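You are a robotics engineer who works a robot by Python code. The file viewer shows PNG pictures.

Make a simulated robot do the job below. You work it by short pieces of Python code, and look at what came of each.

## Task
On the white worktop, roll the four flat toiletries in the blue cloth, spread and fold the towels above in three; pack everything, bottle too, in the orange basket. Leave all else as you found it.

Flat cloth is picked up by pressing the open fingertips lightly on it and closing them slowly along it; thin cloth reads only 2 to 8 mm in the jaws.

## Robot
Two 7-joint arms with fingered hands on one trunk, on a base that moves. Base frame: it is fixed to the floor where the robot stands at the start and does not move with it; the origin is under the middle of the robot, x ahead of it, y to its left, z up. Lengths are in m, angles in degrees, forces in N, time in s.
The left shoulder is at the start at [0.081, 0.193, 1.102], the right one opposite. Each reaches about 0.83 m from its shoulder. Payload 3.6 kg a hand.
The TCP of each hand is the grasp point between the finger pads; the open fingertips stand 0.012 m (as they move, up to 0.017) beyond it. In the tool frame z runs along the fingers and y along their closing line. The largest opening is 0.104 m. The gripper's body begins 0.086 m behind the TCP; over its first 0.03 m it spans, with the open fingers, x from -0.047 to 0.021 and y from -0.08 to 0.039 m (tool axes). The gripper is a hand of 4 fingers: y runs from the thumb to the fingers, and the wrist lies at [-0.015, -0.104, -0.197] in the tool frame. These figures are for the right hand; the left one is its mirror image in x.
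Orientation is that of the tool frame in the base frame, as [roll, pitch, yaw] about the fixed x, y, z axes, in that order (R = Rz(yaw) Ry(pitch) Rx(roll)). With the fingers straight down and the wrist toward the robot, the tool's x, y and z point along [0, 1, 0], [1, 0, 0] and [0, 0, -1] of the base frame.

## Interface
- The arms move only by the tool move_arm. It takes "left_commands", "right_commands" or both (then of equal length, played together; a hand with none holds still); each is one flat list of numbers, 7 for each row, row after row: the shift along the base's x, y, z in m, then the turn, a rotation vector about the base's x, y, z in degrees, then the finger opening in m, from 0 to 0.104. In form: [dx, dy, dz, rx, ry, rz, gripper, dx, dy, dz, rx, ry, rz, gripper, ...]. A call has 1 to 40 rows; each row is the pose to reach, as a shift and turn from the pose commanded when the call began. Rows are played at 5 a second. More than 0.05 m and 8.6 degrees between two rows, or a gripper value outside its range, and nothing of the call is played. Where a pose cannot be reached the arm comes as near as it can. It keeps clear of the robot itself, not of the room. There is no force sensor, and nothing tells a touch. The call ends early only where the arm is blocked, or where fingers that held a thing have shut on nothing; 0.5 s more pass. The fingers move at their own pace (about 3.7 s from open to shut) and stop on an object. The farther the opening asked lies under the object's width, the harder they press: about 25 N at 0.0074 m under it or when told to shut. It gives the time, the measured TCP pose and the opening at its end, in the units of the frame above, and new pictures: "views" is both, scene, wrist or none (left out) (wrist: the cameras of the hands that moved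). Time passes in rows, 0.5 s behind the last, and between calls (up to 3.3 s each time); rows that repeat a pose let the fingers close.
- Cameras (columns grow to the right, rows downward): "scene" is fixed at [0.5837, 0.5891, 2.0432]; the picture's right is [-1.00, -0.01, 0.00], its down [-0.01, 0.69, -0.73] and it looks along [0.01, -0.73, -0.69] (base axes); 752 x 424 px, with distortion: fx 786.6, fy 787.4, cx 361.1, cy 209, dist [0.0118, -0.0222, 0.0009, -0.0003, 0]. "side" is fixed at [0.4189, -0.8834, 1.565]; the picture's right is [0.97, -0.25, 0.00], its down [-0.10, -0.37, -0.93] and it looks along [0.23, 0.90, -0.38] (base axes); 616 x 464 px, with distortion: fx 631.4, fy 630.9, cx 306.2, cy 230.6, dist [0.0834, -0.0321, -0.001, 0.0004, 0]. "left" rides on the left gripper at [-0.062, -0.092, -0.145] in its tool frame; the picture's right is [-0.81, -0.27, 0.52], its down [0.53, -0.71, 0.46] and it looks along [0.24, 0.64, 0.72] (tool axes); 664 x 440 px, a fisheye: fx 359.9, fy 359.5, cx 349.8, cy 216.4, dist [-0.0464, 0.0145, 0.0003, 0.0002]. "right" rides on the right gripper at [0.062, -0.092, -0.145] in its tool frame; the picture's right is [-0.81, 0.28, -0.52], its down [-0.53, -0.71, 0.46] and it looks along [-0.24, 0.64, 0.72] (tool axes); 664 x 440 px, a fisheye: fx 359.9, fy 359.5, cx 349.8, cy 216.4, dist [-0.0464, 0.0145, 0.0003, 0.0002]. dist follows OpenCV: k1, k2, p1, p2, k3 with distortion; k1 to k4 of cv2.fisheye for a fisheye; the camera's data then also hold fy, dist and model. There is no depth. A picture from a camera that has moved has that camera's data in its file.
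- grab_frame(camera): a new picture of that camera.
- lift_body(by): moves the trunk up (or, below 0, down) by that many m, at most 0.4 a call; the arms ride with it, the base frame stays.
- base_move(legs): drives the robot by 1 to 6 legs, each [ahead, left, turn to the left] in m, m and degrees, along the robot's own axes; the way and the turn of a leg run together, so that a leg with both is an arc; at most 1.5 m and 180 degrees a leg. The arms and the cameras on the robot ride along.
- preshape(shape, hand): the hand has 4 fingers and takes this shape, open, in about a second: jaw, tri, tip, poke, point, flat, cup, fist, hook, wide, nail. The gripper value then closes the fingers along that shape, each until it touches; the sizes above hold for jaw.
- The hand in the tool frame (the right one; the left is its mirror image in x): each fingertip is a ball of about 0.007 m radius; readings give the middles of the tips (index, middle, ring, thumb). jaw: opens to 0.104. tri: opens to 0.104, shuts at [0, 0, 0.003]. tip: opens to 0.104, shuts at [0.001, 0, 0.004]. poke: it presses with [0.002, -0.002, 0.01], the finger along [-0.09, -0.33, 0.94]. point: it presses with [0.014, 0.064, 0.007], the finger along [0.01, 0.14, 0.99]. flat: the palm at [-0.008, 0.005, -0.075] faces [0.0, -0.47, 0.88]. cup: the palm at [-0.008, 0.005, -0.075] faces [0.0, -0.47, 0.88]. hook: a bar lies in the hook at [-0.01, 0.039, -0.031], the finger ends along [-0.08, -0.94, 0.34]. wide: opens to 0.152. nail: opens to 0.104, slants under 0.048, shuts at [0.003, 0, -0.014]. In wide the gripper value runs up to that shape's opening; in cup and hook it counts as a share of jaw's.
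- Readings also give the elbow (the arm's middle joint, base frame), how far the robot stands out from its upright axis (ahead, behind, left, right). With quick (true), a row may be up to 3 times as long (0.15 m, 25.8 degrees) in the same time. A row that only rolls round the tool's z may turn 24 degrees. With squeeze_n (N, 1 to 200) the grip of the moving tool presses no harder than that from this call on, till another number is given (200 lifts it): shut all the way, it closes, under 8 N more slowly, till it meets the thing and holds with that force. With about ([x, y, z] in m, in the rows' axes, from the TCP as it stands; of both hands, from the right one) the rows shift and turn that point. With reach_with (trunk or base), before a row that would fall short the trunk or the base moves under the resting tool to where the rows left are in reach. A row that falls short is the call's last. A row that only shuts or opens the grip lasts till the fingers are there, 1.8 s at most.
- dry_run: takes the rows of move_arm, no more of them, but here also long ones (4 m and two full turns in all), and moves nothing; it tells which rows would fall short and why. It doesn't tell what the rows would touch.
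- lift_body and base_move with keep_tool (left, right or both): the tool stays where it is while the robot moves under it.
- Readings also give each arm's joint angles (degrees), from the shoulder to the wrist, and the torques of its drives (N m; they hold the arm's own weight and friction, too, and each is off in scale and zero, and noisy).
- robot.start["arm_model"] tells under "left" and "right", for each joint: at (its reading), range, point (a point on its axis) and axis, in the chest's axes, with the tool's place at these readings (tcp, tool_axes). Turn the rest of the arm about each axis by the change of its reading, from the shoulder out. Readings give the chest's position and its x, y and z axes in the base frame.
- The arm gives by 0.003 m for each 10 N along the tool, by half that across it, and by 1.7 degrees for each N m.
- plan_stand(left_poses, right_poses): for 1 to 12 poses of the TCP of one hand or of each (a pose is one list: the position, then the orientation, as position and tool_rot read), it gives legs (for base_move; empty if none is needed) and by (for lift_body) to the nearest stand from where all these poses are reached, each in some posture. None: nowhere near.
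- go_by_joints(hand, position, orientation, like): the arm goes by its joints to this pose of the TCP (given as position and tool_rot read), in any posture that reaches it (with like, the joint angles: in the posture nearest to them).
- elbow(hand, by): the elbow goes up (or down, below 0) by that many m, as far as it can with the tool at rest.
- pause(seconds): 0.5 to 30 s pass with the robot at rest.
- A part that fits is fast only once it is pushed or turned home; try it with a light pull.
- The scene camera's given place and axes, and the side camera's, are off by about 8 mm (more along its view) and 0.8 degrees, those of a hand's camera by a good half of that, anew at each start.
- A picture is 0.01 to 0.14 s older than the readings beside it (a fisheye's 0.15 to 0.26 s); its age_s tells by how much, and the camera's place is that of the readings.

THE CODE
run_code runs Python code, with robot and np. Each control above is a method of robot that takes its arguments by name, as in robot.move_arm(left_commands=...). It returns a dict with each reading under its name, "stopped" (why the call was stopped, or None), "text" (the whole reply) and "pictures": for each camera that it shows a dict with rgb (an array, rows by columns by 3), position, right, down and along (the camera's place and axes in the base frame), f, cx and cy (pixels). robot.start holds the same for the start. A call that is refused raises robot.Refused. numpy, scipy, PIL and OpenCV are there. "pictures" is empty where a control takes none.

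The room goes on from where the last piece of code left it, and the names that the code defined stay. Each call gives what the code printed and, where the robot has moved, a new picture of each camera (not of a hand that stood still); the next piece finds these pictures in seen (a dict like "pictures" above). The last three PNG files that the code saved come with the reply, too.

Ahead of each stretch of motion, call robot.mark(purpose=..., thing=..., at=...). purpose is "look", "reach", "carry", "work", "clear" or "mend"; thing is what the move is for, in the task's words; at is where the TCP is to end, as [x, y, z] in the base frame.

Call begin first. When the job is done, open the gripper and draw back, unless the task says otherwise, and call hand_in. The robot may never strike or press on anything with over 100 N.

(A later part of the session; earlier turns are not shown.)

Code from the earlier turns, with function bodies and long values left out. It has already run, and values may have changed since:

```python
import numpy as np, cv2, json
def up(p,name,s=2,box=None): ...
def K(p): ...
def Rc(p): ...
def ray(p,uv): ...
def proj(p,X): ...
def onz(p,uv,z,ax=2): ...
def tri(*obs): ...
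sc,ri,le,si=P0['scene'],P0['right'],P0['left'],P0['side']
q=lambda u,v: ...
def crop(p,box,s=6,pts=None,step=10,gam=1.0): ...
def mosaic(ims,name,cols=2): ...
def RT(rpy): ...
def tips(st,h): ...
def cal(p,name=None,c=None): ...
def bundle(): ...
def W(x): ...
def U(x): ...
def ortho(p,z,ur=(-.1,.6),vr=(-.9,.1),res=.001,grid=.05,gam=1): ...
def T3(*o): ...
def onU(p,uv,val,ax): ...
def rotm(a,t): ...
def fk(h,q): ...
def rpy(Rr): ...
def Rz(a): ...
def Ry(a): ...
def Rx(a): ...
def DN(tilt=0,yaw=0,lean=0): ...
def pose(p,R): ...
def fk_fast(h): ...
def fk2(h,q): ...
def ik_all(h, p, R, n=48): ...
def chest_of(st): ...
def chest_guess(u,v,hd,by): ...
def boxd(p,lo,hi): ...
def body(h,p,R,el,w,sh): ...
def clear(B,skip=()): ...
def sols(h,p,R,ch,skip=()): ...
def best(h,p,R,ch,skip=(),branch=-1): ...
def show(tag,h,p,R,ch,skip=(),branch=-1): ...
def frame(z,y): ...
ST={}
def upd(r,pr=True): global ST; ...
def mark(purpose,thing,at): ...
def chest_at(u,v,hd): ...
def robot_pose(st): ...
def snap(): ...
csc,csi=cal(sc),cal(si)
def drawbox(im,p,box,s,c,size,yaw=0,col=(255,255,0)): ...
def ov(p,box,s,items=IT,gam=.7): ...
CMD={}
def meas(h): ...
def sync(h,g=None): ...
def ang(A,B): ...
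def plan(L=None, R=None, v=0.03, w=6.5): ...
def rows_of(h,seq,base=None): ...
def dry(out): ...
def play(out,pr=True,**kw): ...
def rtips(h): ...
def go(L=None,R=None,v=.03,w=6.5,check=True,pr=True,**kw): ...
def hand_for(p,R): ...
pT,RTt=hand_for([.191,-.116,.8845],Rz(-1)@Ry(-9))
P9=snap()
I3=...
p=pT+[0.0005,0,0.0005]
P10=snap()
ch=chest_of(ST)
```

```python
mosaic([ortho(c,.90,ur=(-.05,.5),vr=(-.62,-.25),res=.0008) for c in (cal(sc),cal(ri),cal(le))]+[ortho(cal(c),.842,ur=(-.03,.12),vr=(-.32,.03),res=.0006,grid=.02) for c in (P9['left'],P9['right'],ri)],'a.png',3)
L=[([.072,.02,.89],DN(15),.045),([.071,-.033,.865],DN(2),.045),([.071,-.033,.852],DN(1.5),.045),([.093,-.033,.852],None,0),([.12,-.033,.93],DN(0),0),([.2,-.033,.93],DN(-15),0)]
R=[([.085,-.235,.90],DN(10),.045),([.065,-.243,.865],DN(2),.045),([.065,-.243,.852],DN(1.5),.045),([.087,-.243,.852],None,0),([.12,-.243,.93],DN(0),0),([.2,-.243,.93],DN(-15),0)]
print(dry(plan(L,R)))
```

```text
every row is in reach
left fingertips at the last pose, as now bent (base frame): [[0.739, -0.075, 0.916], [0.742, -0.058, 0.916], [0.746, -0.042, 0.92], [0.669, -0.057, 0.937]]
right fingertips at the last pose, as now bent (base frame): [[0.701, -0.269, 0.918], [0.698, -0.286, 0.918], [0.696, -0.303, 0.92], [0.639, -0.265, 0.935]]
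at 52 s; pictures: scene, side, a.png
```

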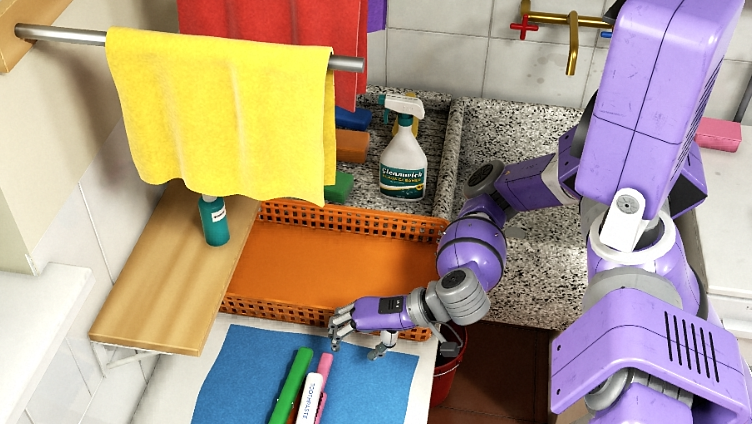

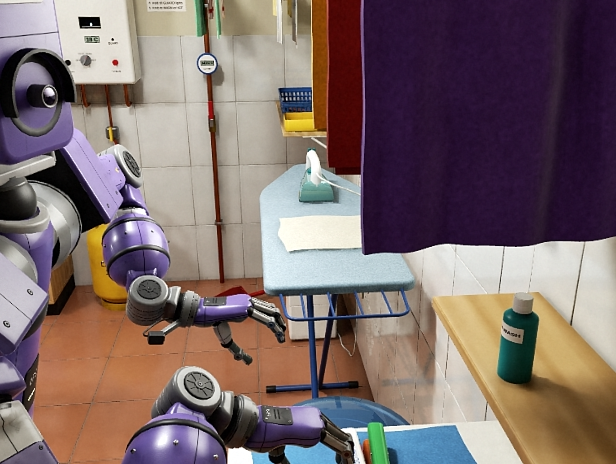

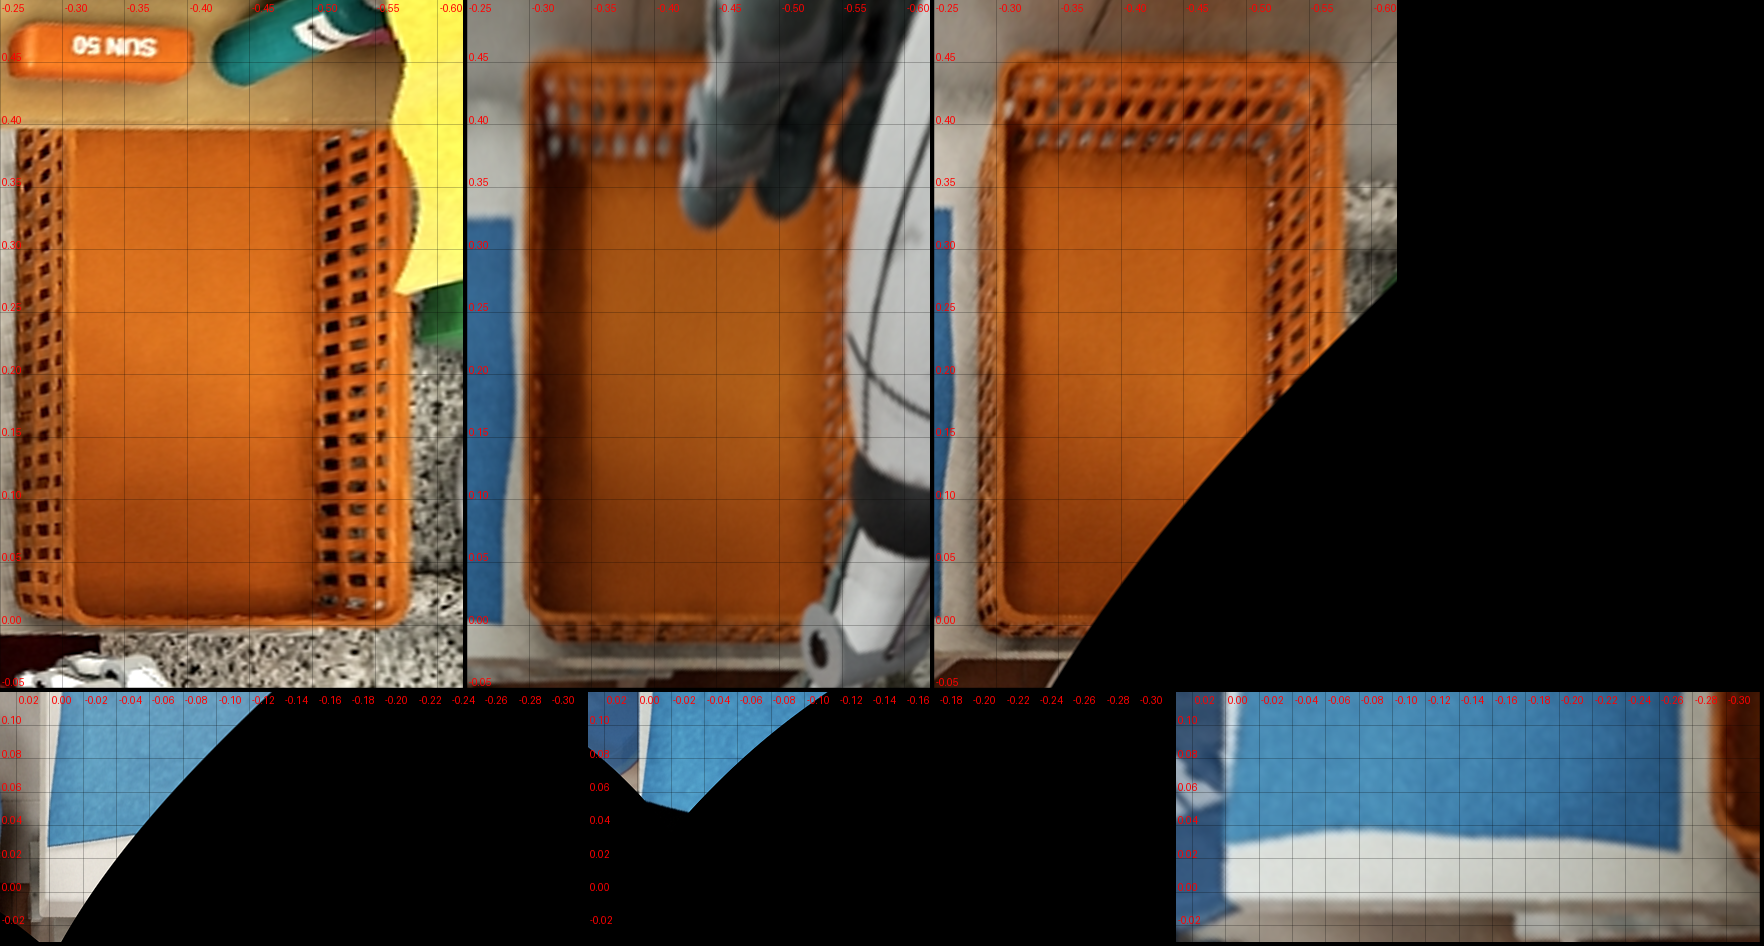

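```python
mark('reach','blue cloth, near edge',[.069,-.033,.852])
go([([.07,.02,.895],DN(15),.045),([.069,-.033,.866],DN(2),.045),([.069,-.033,.852],DN(1.5),.045,3)],[([.08,-.235,.90],DN(10),.045),([.064,-.243,.866],DN(2),.045),([.064,-.243,.852],DN(1.5),.045)])
for h in ('left','right'): print(rtips(h),ST[h+'_joint torques'])
```

```text
left joints allow a turn about the tool's z of : [70.0, -40.0]
right joints allow a turn about the tool's z of : [60.0, -280.0]
left [ 0.0695 -0.0336  0.853 ] z [ 0.02  0.   -1.  ] y [ 1.   -0.    0.02] open 0.0449 q [57, 53, -84, 132, 6, -79, 85] el [-0.11  0.26  1.1 ]
right [ 0.0647 -0.2431  0.853 ] z [ 0.02  0.   -1.  ] y [1.   0.   0.02] open 0.0452 q [49, 40, -76, 129, 2, -88, 79] el [-0.11 -0.54  1.04]
[[ 0.0996 -0.0387  0.8493]
 [ 0.0999 -0.0229  0.85  ]
 [ 0.0996 -0.0063  0.8541]
 [ 0.0381 -0.0335  0.8491]] [8.38, 5.49, 3.9, 2.96, -0.16, 0.23, 0.06]
[[ 0.0949 -0.2368  0.8499]
 [ 0.095  -0.2547  0.85  ]
 [ 0.0958 -0.271   0.8527]
 [ 0.034  -0.2431  0.8491]] [6.2, 3.82, 3.38, 4.57, -0.61, 0.15, -0.02]
at 54 s; pictures: scene, right, left, side
```

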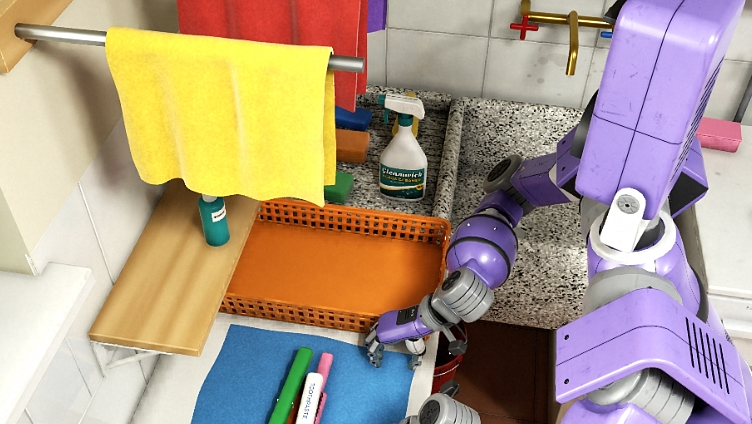

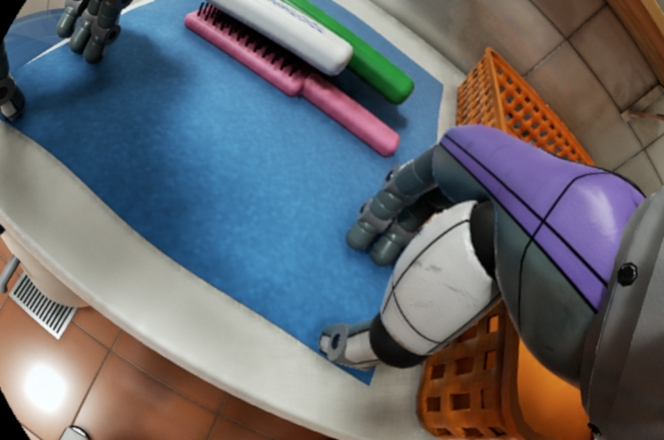

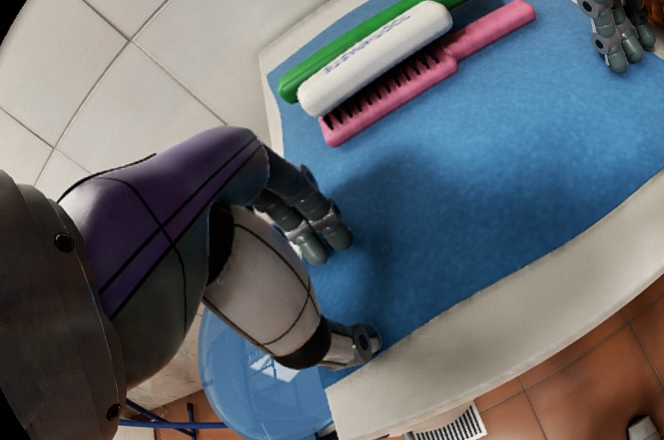

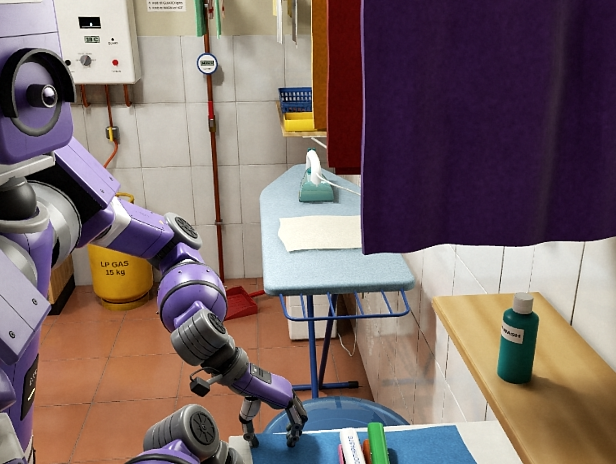

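```python
def pinch_wps(h,d,g0,rows=8,dz=0):
    p=CMD[h][0]; d=np.array(d,float)
    return [(p+d*(g0-.014)/2+[0,0,dz],None,.014,rows),(p+d*(g0-.004)/2+[0,0,dz],None,0,1),(None,None,0,3)]
mark('work','blue cloth: pinch the near edge',[.09,-.033,.852])
go(pinch_wps('left',[1,0,0],.045),pinch_wps('right',[1,0,0],.045),squeeze_n=20)
for h in ('left','right'): print(rtips(h))
```

```text
left joints allow a turn about the tool's z of : [70.0, -50.0]
right joints allow a turn about the tool's z of : [40.0, -260.0]
left [ 0.09   -0.0338  0.8529] z [ 0.02  0.   -1.  ] y [ 1.   -0.    0.02] open 0.0078 q [58, 52, -82, 129, 8, -78, 84] el [-0.1   0.25  1.1 ]
right [ 0.0847 -0.2431  0.8525] z [ 0.03  0.   -1.  ] y [1.   0.   0.03] open 0.0084 q [51, 40, -76, 126, 4, -86, 78] el [-0.1  -0.54  1.05]
[[ 0.1003 -0.0394  0.8488]
 [ 0.0997 -0.023   0.851 ]
 [ 0.0957 -0.0066  0.8532]
 [ 0.0846 -0.0346  0.853 ]]
[[ 0.0947 -0.2356  0.8499]
 [ 0.0948 -0.2554  0.8498]
 [ 0.0915 -0.2709  0.8527]
 [ 0.0812 -0.2409  0.8528]]
at 58 s; pictures: scene, right, left, side
```

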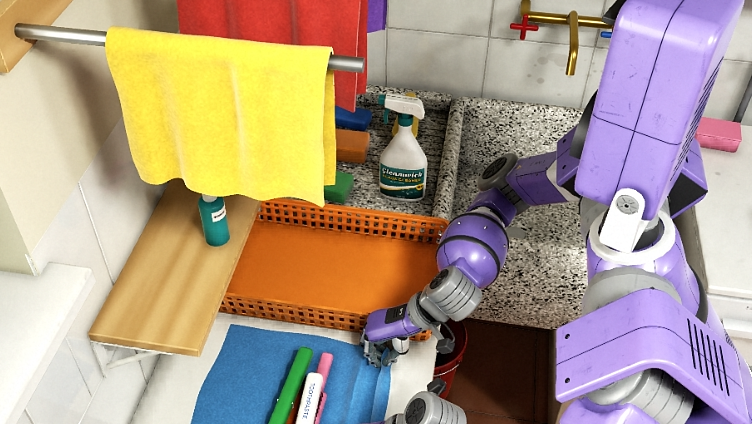

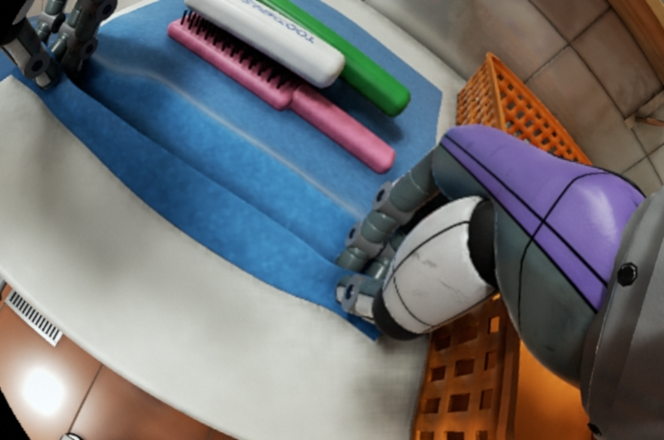

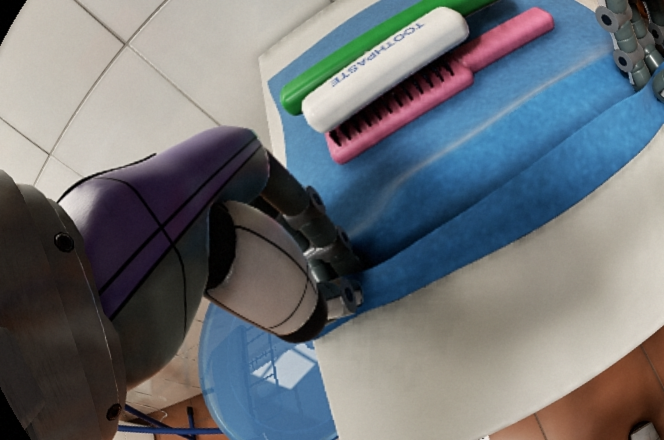

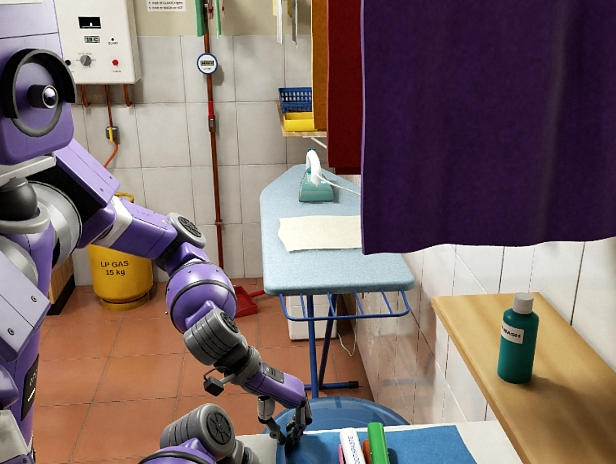

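```python
P11=snap()
mosaic([crop(P11['right'],(0,0,220,170),4,gam=.6),crop(P11['right'],(260,190,440,360),4,gam=.6),crop(P11['left'],(280,200,460,370),4,gam=.55),crop(P11['scene'],(320,320,430,424),6,gam=.8)],'a.png')
mosaic([ortho(cal(P11[c]),.842,ur=(0,.26),vr=(-.32,.03),res=.0005,grid=.02) for c in ('left','right','scene')],'b.png',2)
```

```text
at 58 s; pictures: a.png, b.png
```

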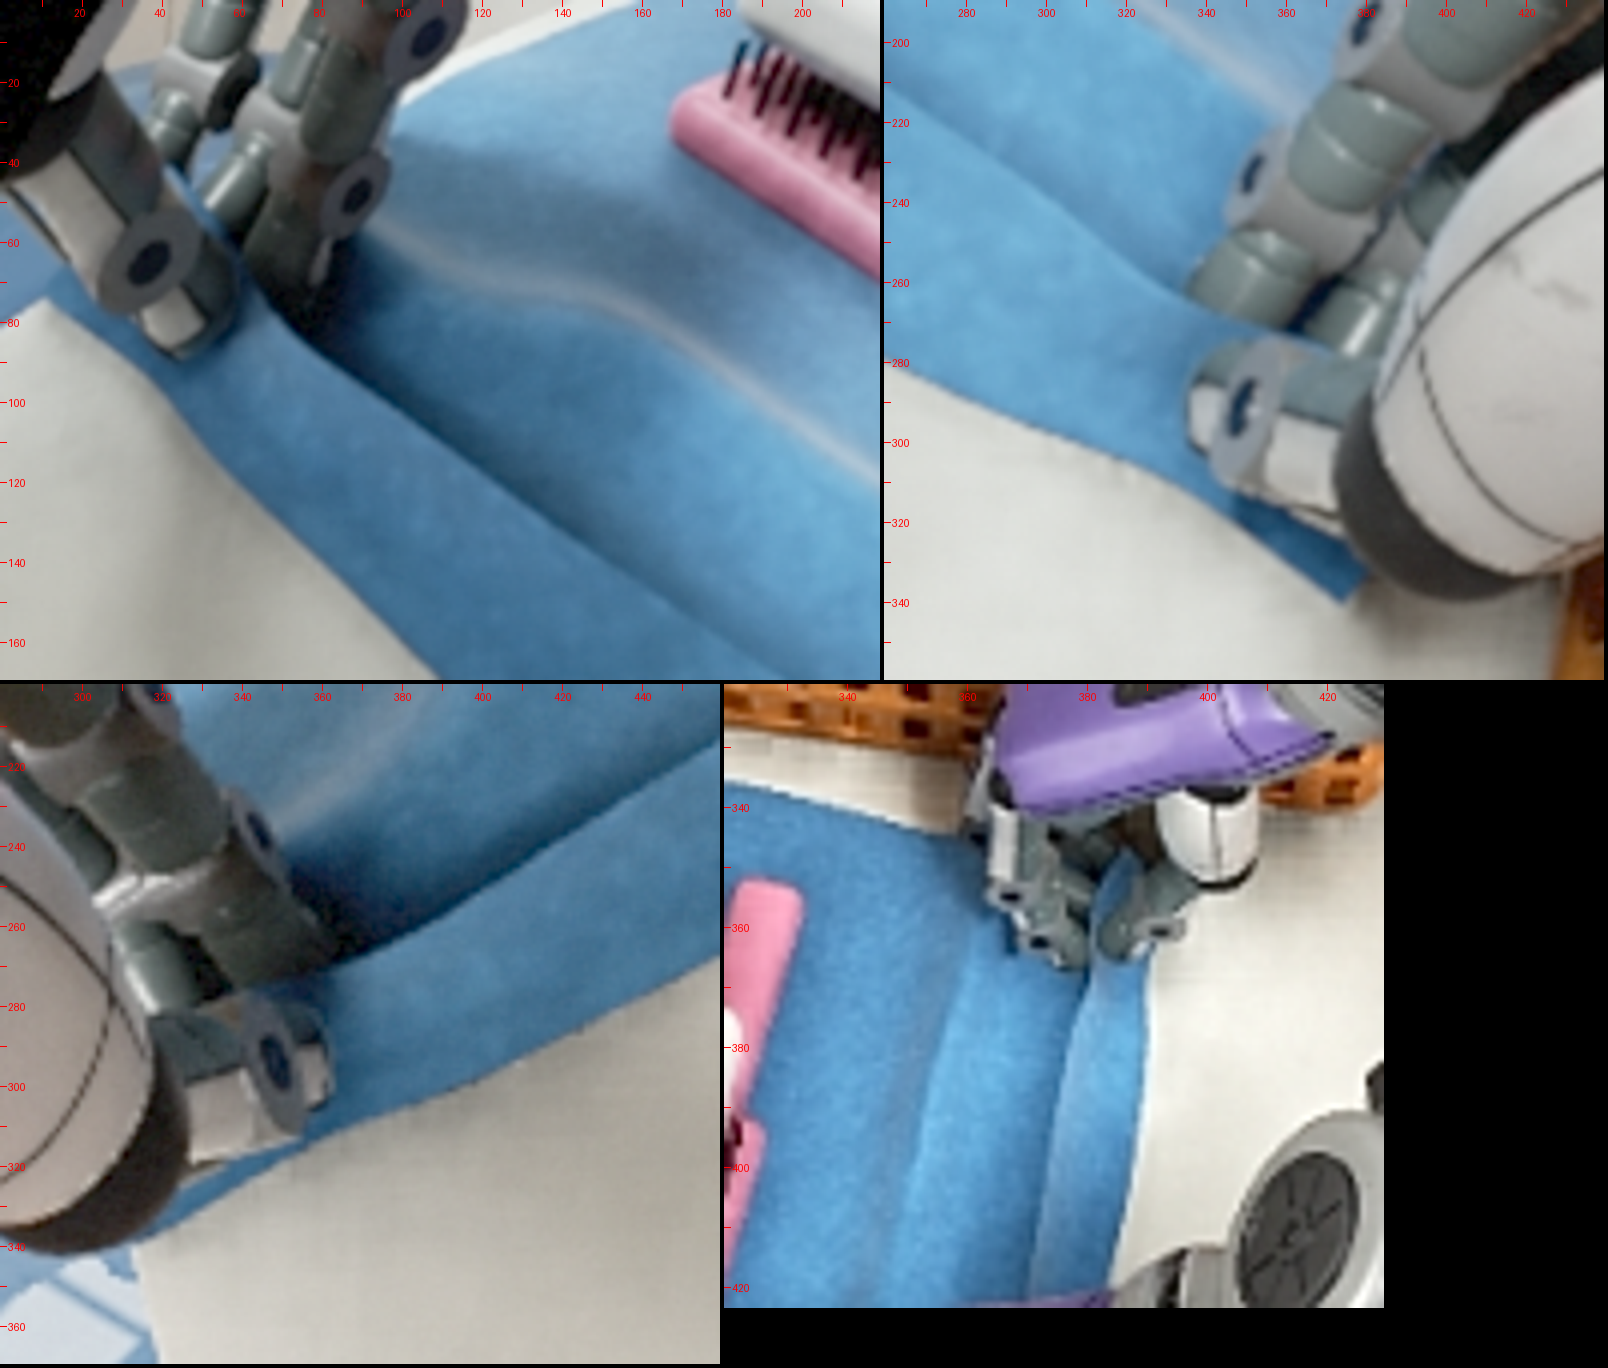

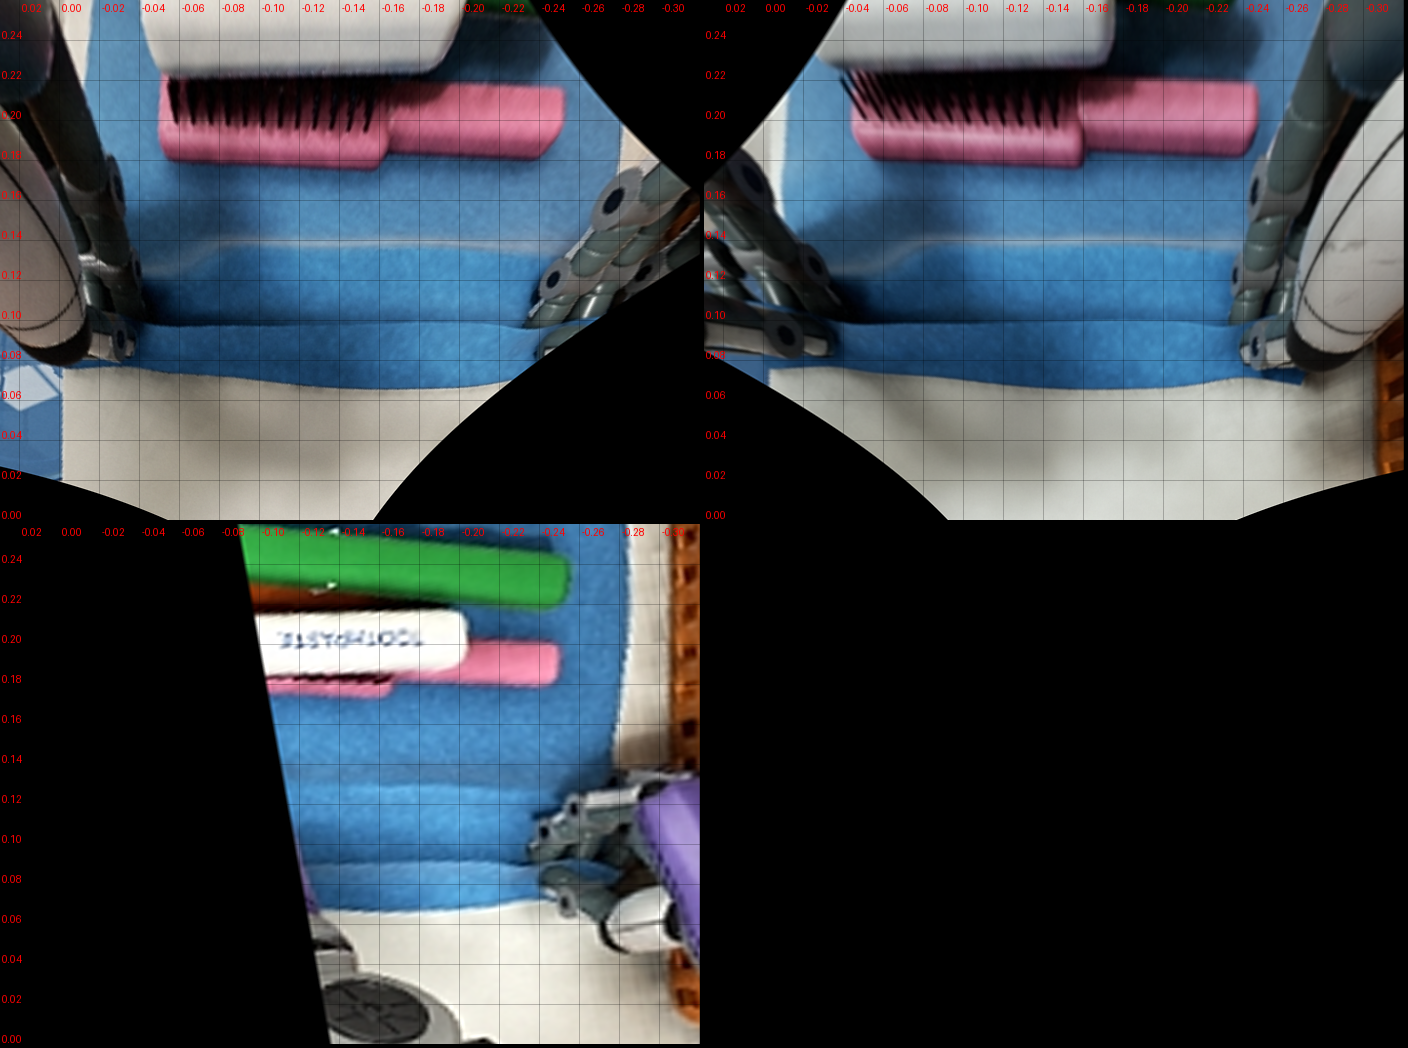

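```python
mark('work','blue cloth: roll the near end over the toiletries',[.23,-.033,.914])
arc=[(.093,.872,1),(.11,.908,0),(.148,.936,-6),(.192,.941,-16),(.218,.927,-24),(.232,.914,-29)]
go([([u,-.033,z],DN(t),None,2) for u,z,t in arc],[([u-.002,-.243,z],DN(t),None) for u,z,t in arc],v=.018,w=5)
```

```text
left joints allow a turn about the tool's z of : [80.0, -80.0]
right joints allow a turn about the tool's z of : [70.0, -80.0]
left [ 0.2324 -0.0335  0.9135] z [-0.49 -0.   -0.87] y [ 0.87  0.   -0.49] open 0.0023 q [82, 32, -71, 79, 62, -85, 45] el [0.01 0.16 1.15]
right [ 0.2307 -0.2427  0.9143] z [-0.49  0.   -0.87] y [ 0.87  0.01 -0.49] open 0.0046 q [76, 20, -60, 76, 51, -92, 44] el [ 0.02 -0.44  1.11]
at 61 s; pictures: scene, right, left, side
```

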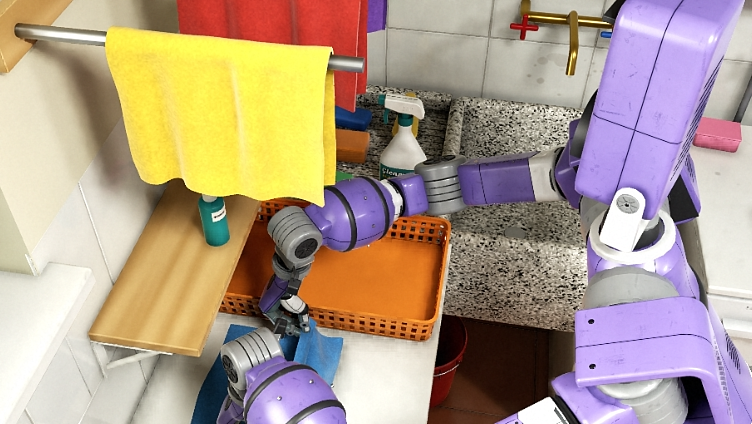

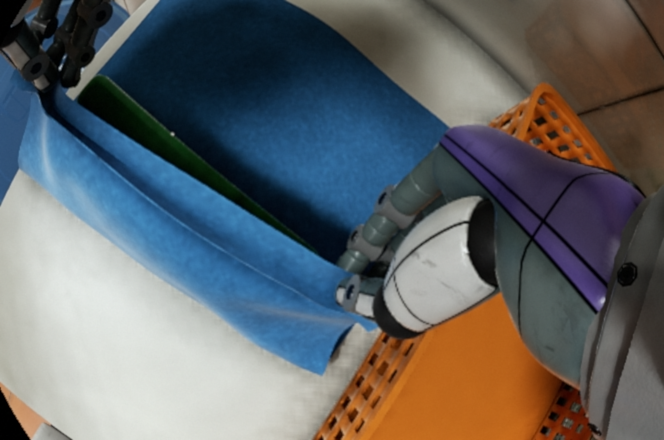

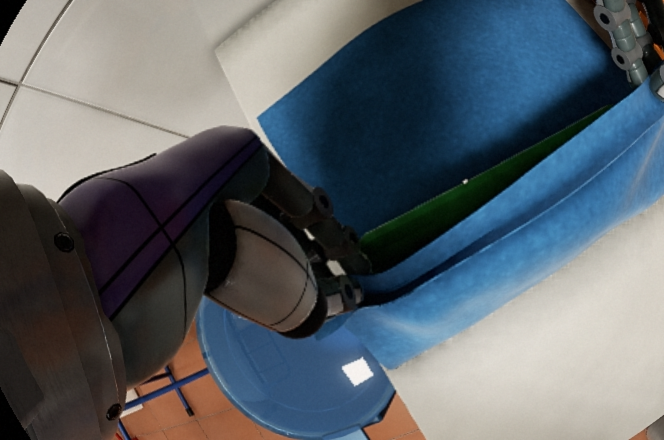

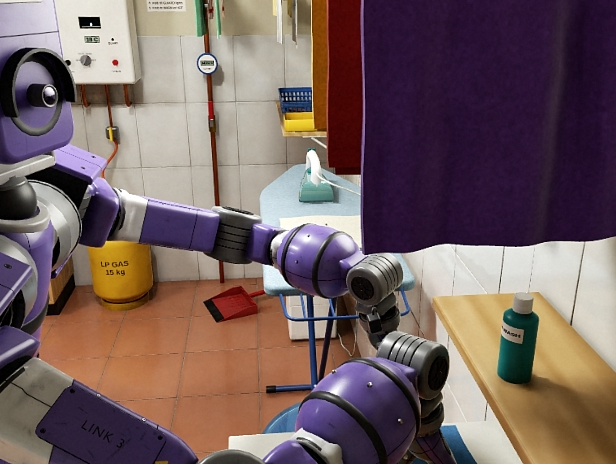

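```python
P12=snap()
mosaic([ortho(cal(P12[c]),z,ur=(.1,.42),vr=(-.32,.03),res=.0006,grid=.02,gam=.7) for z in (.895,.845) for c in ('left','right','scene')],'b.png',3)
for h in ('left','right'): print(rtips(h))
```

```text
[[ 0.2375 -0.0422  0.9052]
 [ 0.237  -0.023   0.9075]
 [ 0.235  -0.0054  0.9113]
 [ 0.229  -0.0347  0.9145]]
[[ 0.2368 -0.2363  0.9065]
 [ 0.2369 -0.2541  0.9065]
 [ 0.2332 -0.2712  0.912 ]
 [ 0.2272 -0.2414  0.9159]]
at 61 s; pictures: b.png
```

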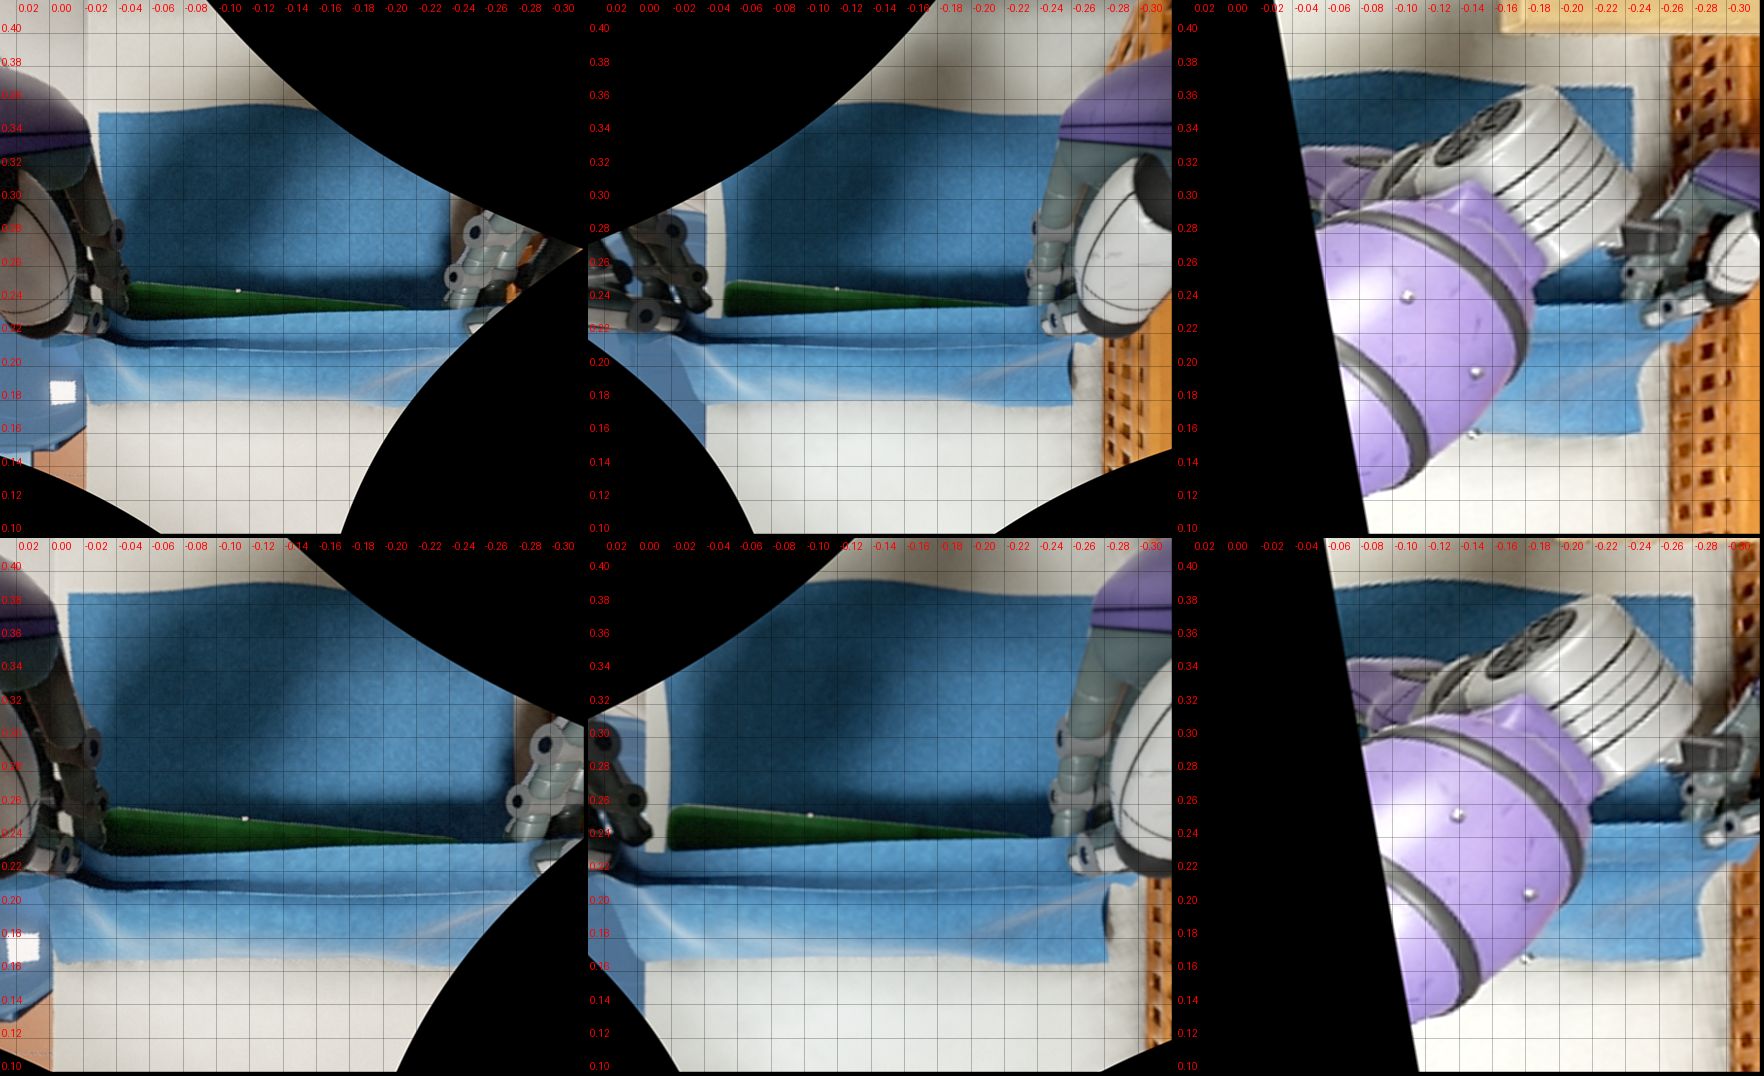

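```python
mark('work','blue cloth: lay the near end down, go to the far end',[.351,-.043,.865])
seq=[(.239,.910,-29,0,2),(.242,.909,-29,.03,1),(.253,.905,-28,.03,3),(.266,.899,-15,.034,3),(.287,.894,-5,.042,2),(.325,.885,0,.045,2),(.351,.866,1.5,.045,2)]
vl=[-.033,-.033,-.033,-.033,-.034,-.039,-.043]; vr=[-.243,-.243,-.243,-.243,-.243,-.245,-.247]
go([([u,v,z],DN(t),g,n) for (u,z,t,g,n),v in zip(seq,vl)],[([u,v,z],DN(t),g) for (u,z,t,g,n),v in zip(seq,vr)],v=.018,w=5)
```

```text
left joints allow a turn about the tool's z of : [70.0, -70.0]
right joints allow a turn about the tool's z of : [60.0, -60.0]
left [ 0.3515 -0.0434  0.866 ] z [ 0.02  0.   -1.  ] y [ 1.   -0.    0.02] open 0.0435 q [77, 26, -73, 68, 34, -55, 52] el [0.01 0.14 1.12]
right [ 0.3512 -0.2469  0.8655] z [ 0.02  0.   -1.  ] y [1.   0.   0.02] open 0.0438 q [73, 17, -64, 65, 26, -59, 49] el [ 0.01 -0.43  1.09]
at 65 s; pictures: scene, right, left, side
```

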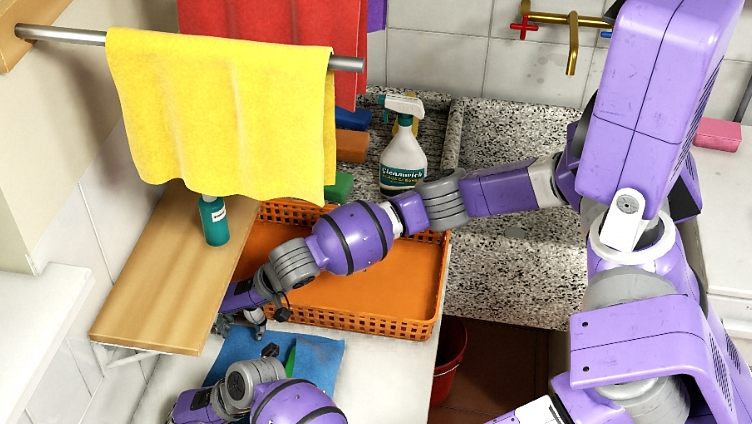

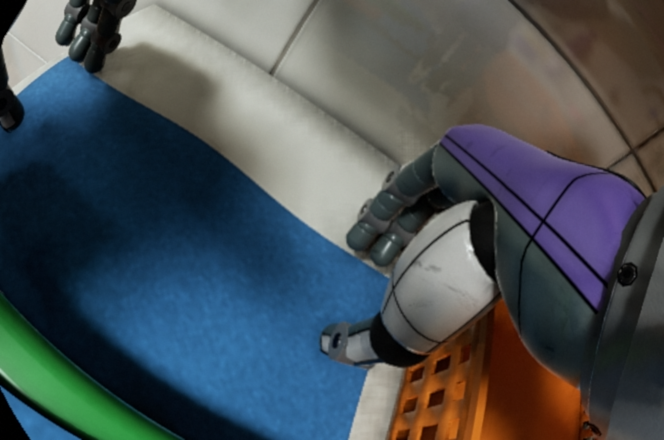

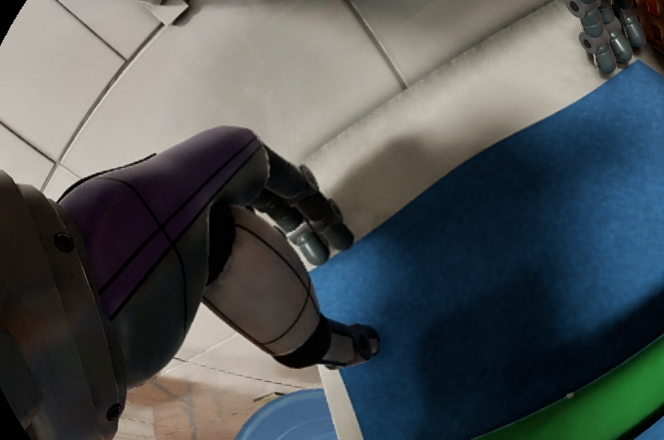

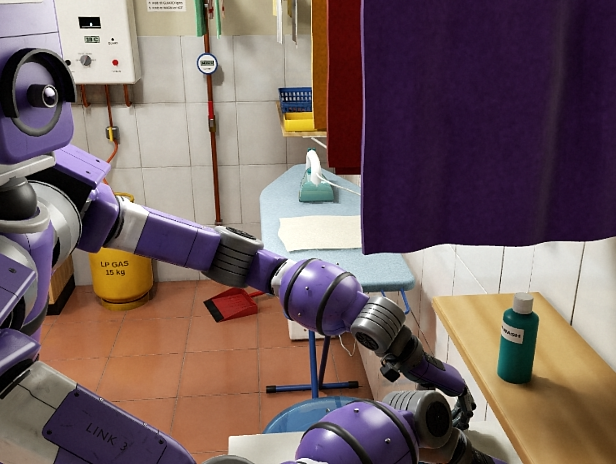

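```python
P13=snap()
mosaic([crop(P13['scene'],(240,315,370,410),7),crop(P13['right'],(0,260,240,440),3.5,gam=.7),crop(P13['left'],(440,300,664,440),4,gam=.7)],'a.png')
mosaic([ortho(cal(P13[c]),z,ur=(.1,.42),vr=(-.32,.03),res=.0006,grid=.02,gam=.7) for z in (.885,.842) for c in ('left','right','scene')],'b.png',3)
```

```text
at 65 s; pictures: a.png, b.png
```

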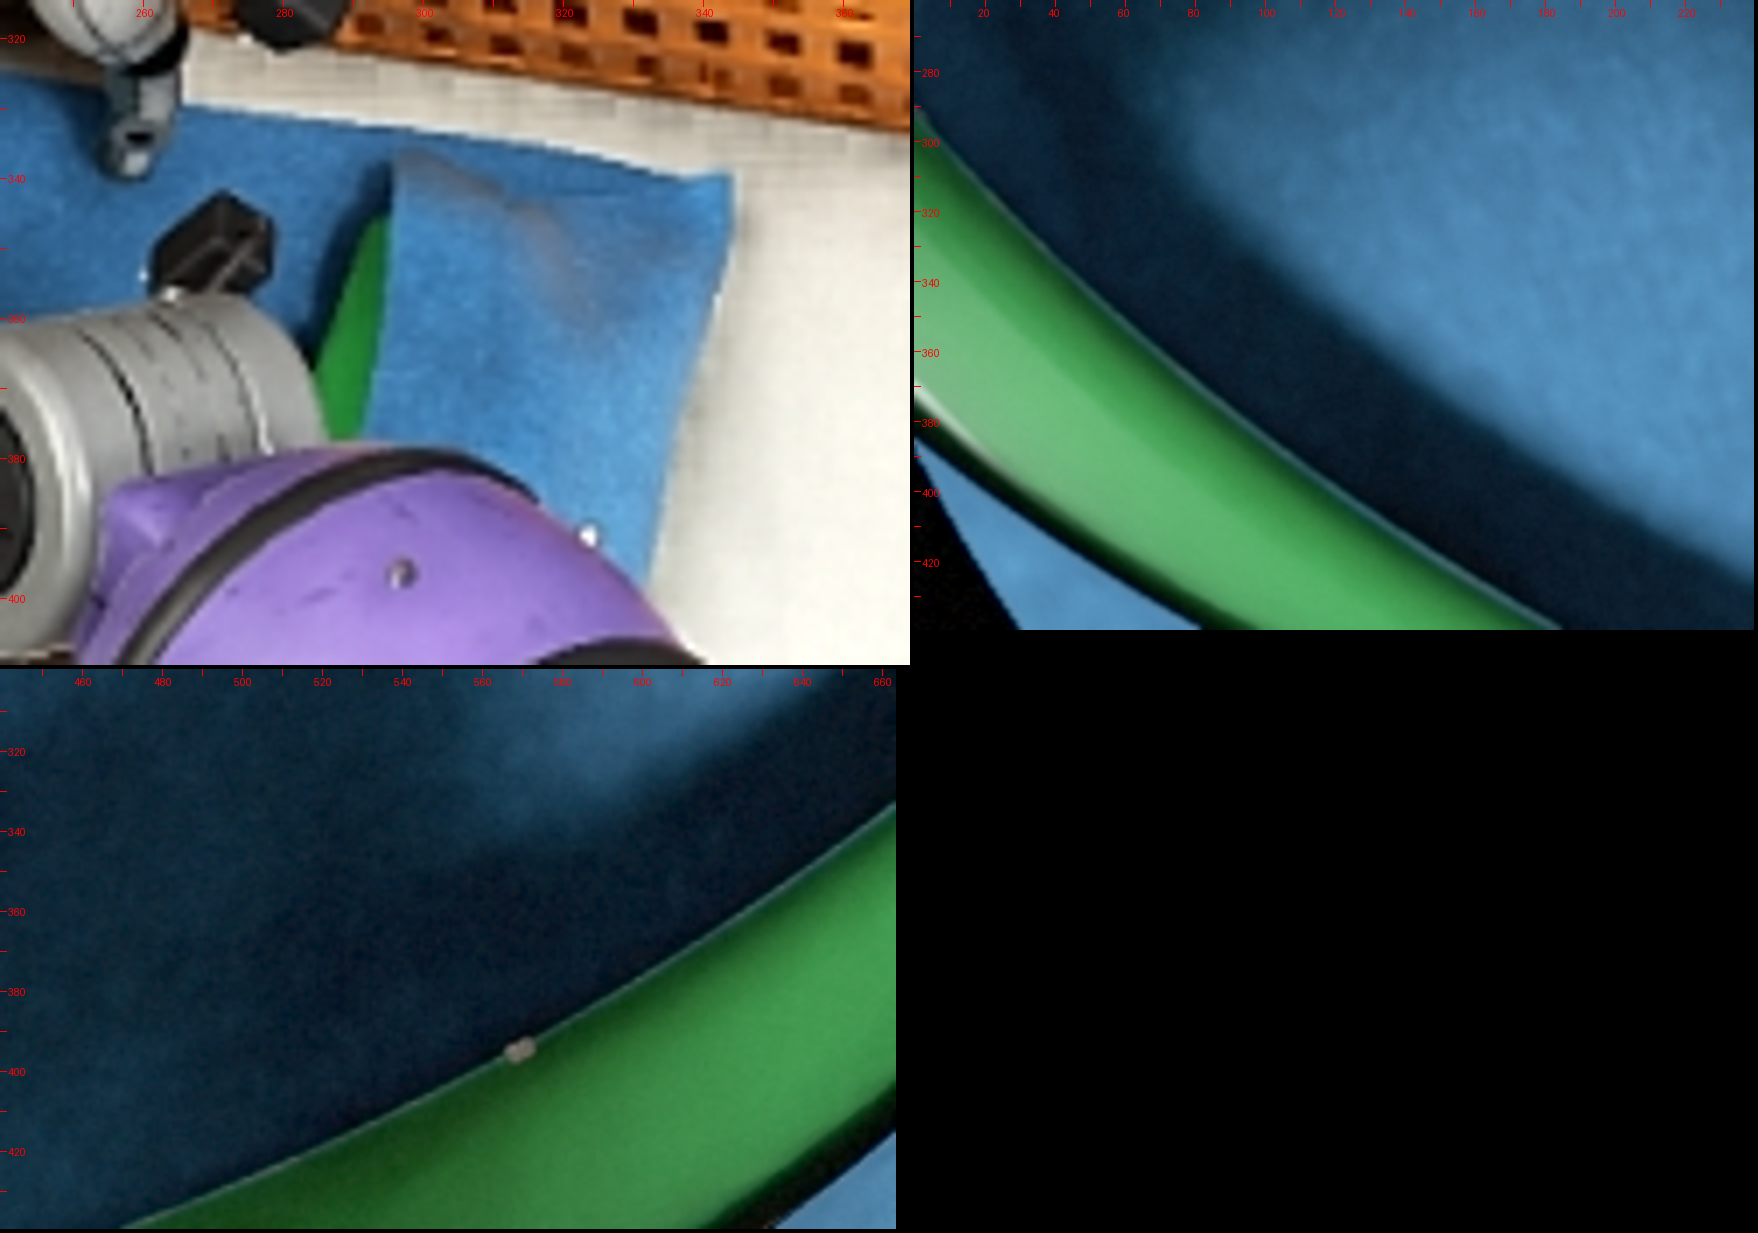

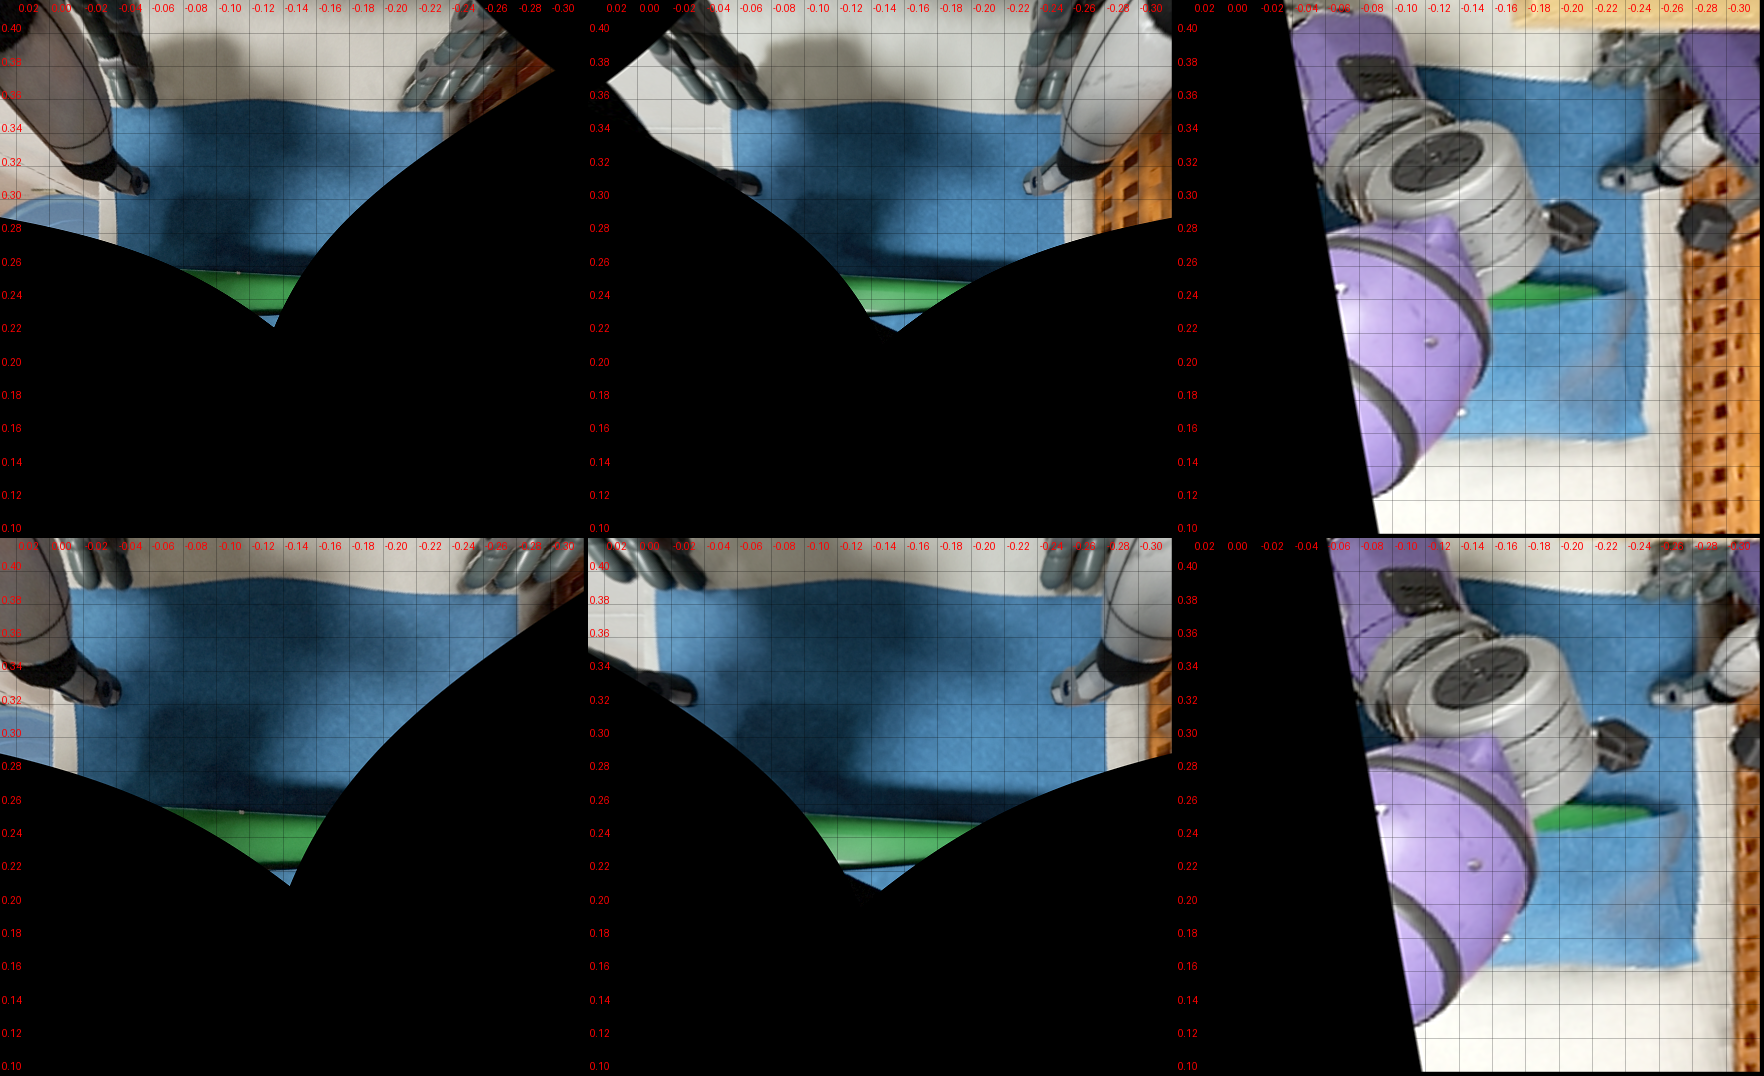

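```python
def avg(cam,n=6):
    ps=[robot.grab_frame(camera=cam)['pictures'][cam] for i in range(n)]
    o=dict(ps[0],name=cam); o['rgb']=np.mean([p['rgb'] for p in ps],0).round().astype(np.uint8); print(cam,np.abs(ps[0]['rgb'].astype(int)-ps[-1]['rgb']).mean()); return o
def enh(p,box,s):
    a=p['rgb'][box[1]:box[3],box[0]:box[2]].astype(np.float32); b=cv2.GaussianBlur(a,(0,0),5); o=np.clip(b+(a-b)*3,0,255).astype(np.uint8)
    full=p['rgb'].copy(); full[box[1]:box[3],box[0]:box[2]]=o; return crop(full,box,s)
A=avg('scene'); Ar=avg('right',3)
mosaic([enh(A,(270,325,360,400),10),enh(P12['scene'],(270,305,360,380),10),enh(Ar,(0,350,130,440),6)],'a.png')
```

```text
scene 1.281727761608457
right 8.2962714494341
at 65 s; pictures: a.png
```

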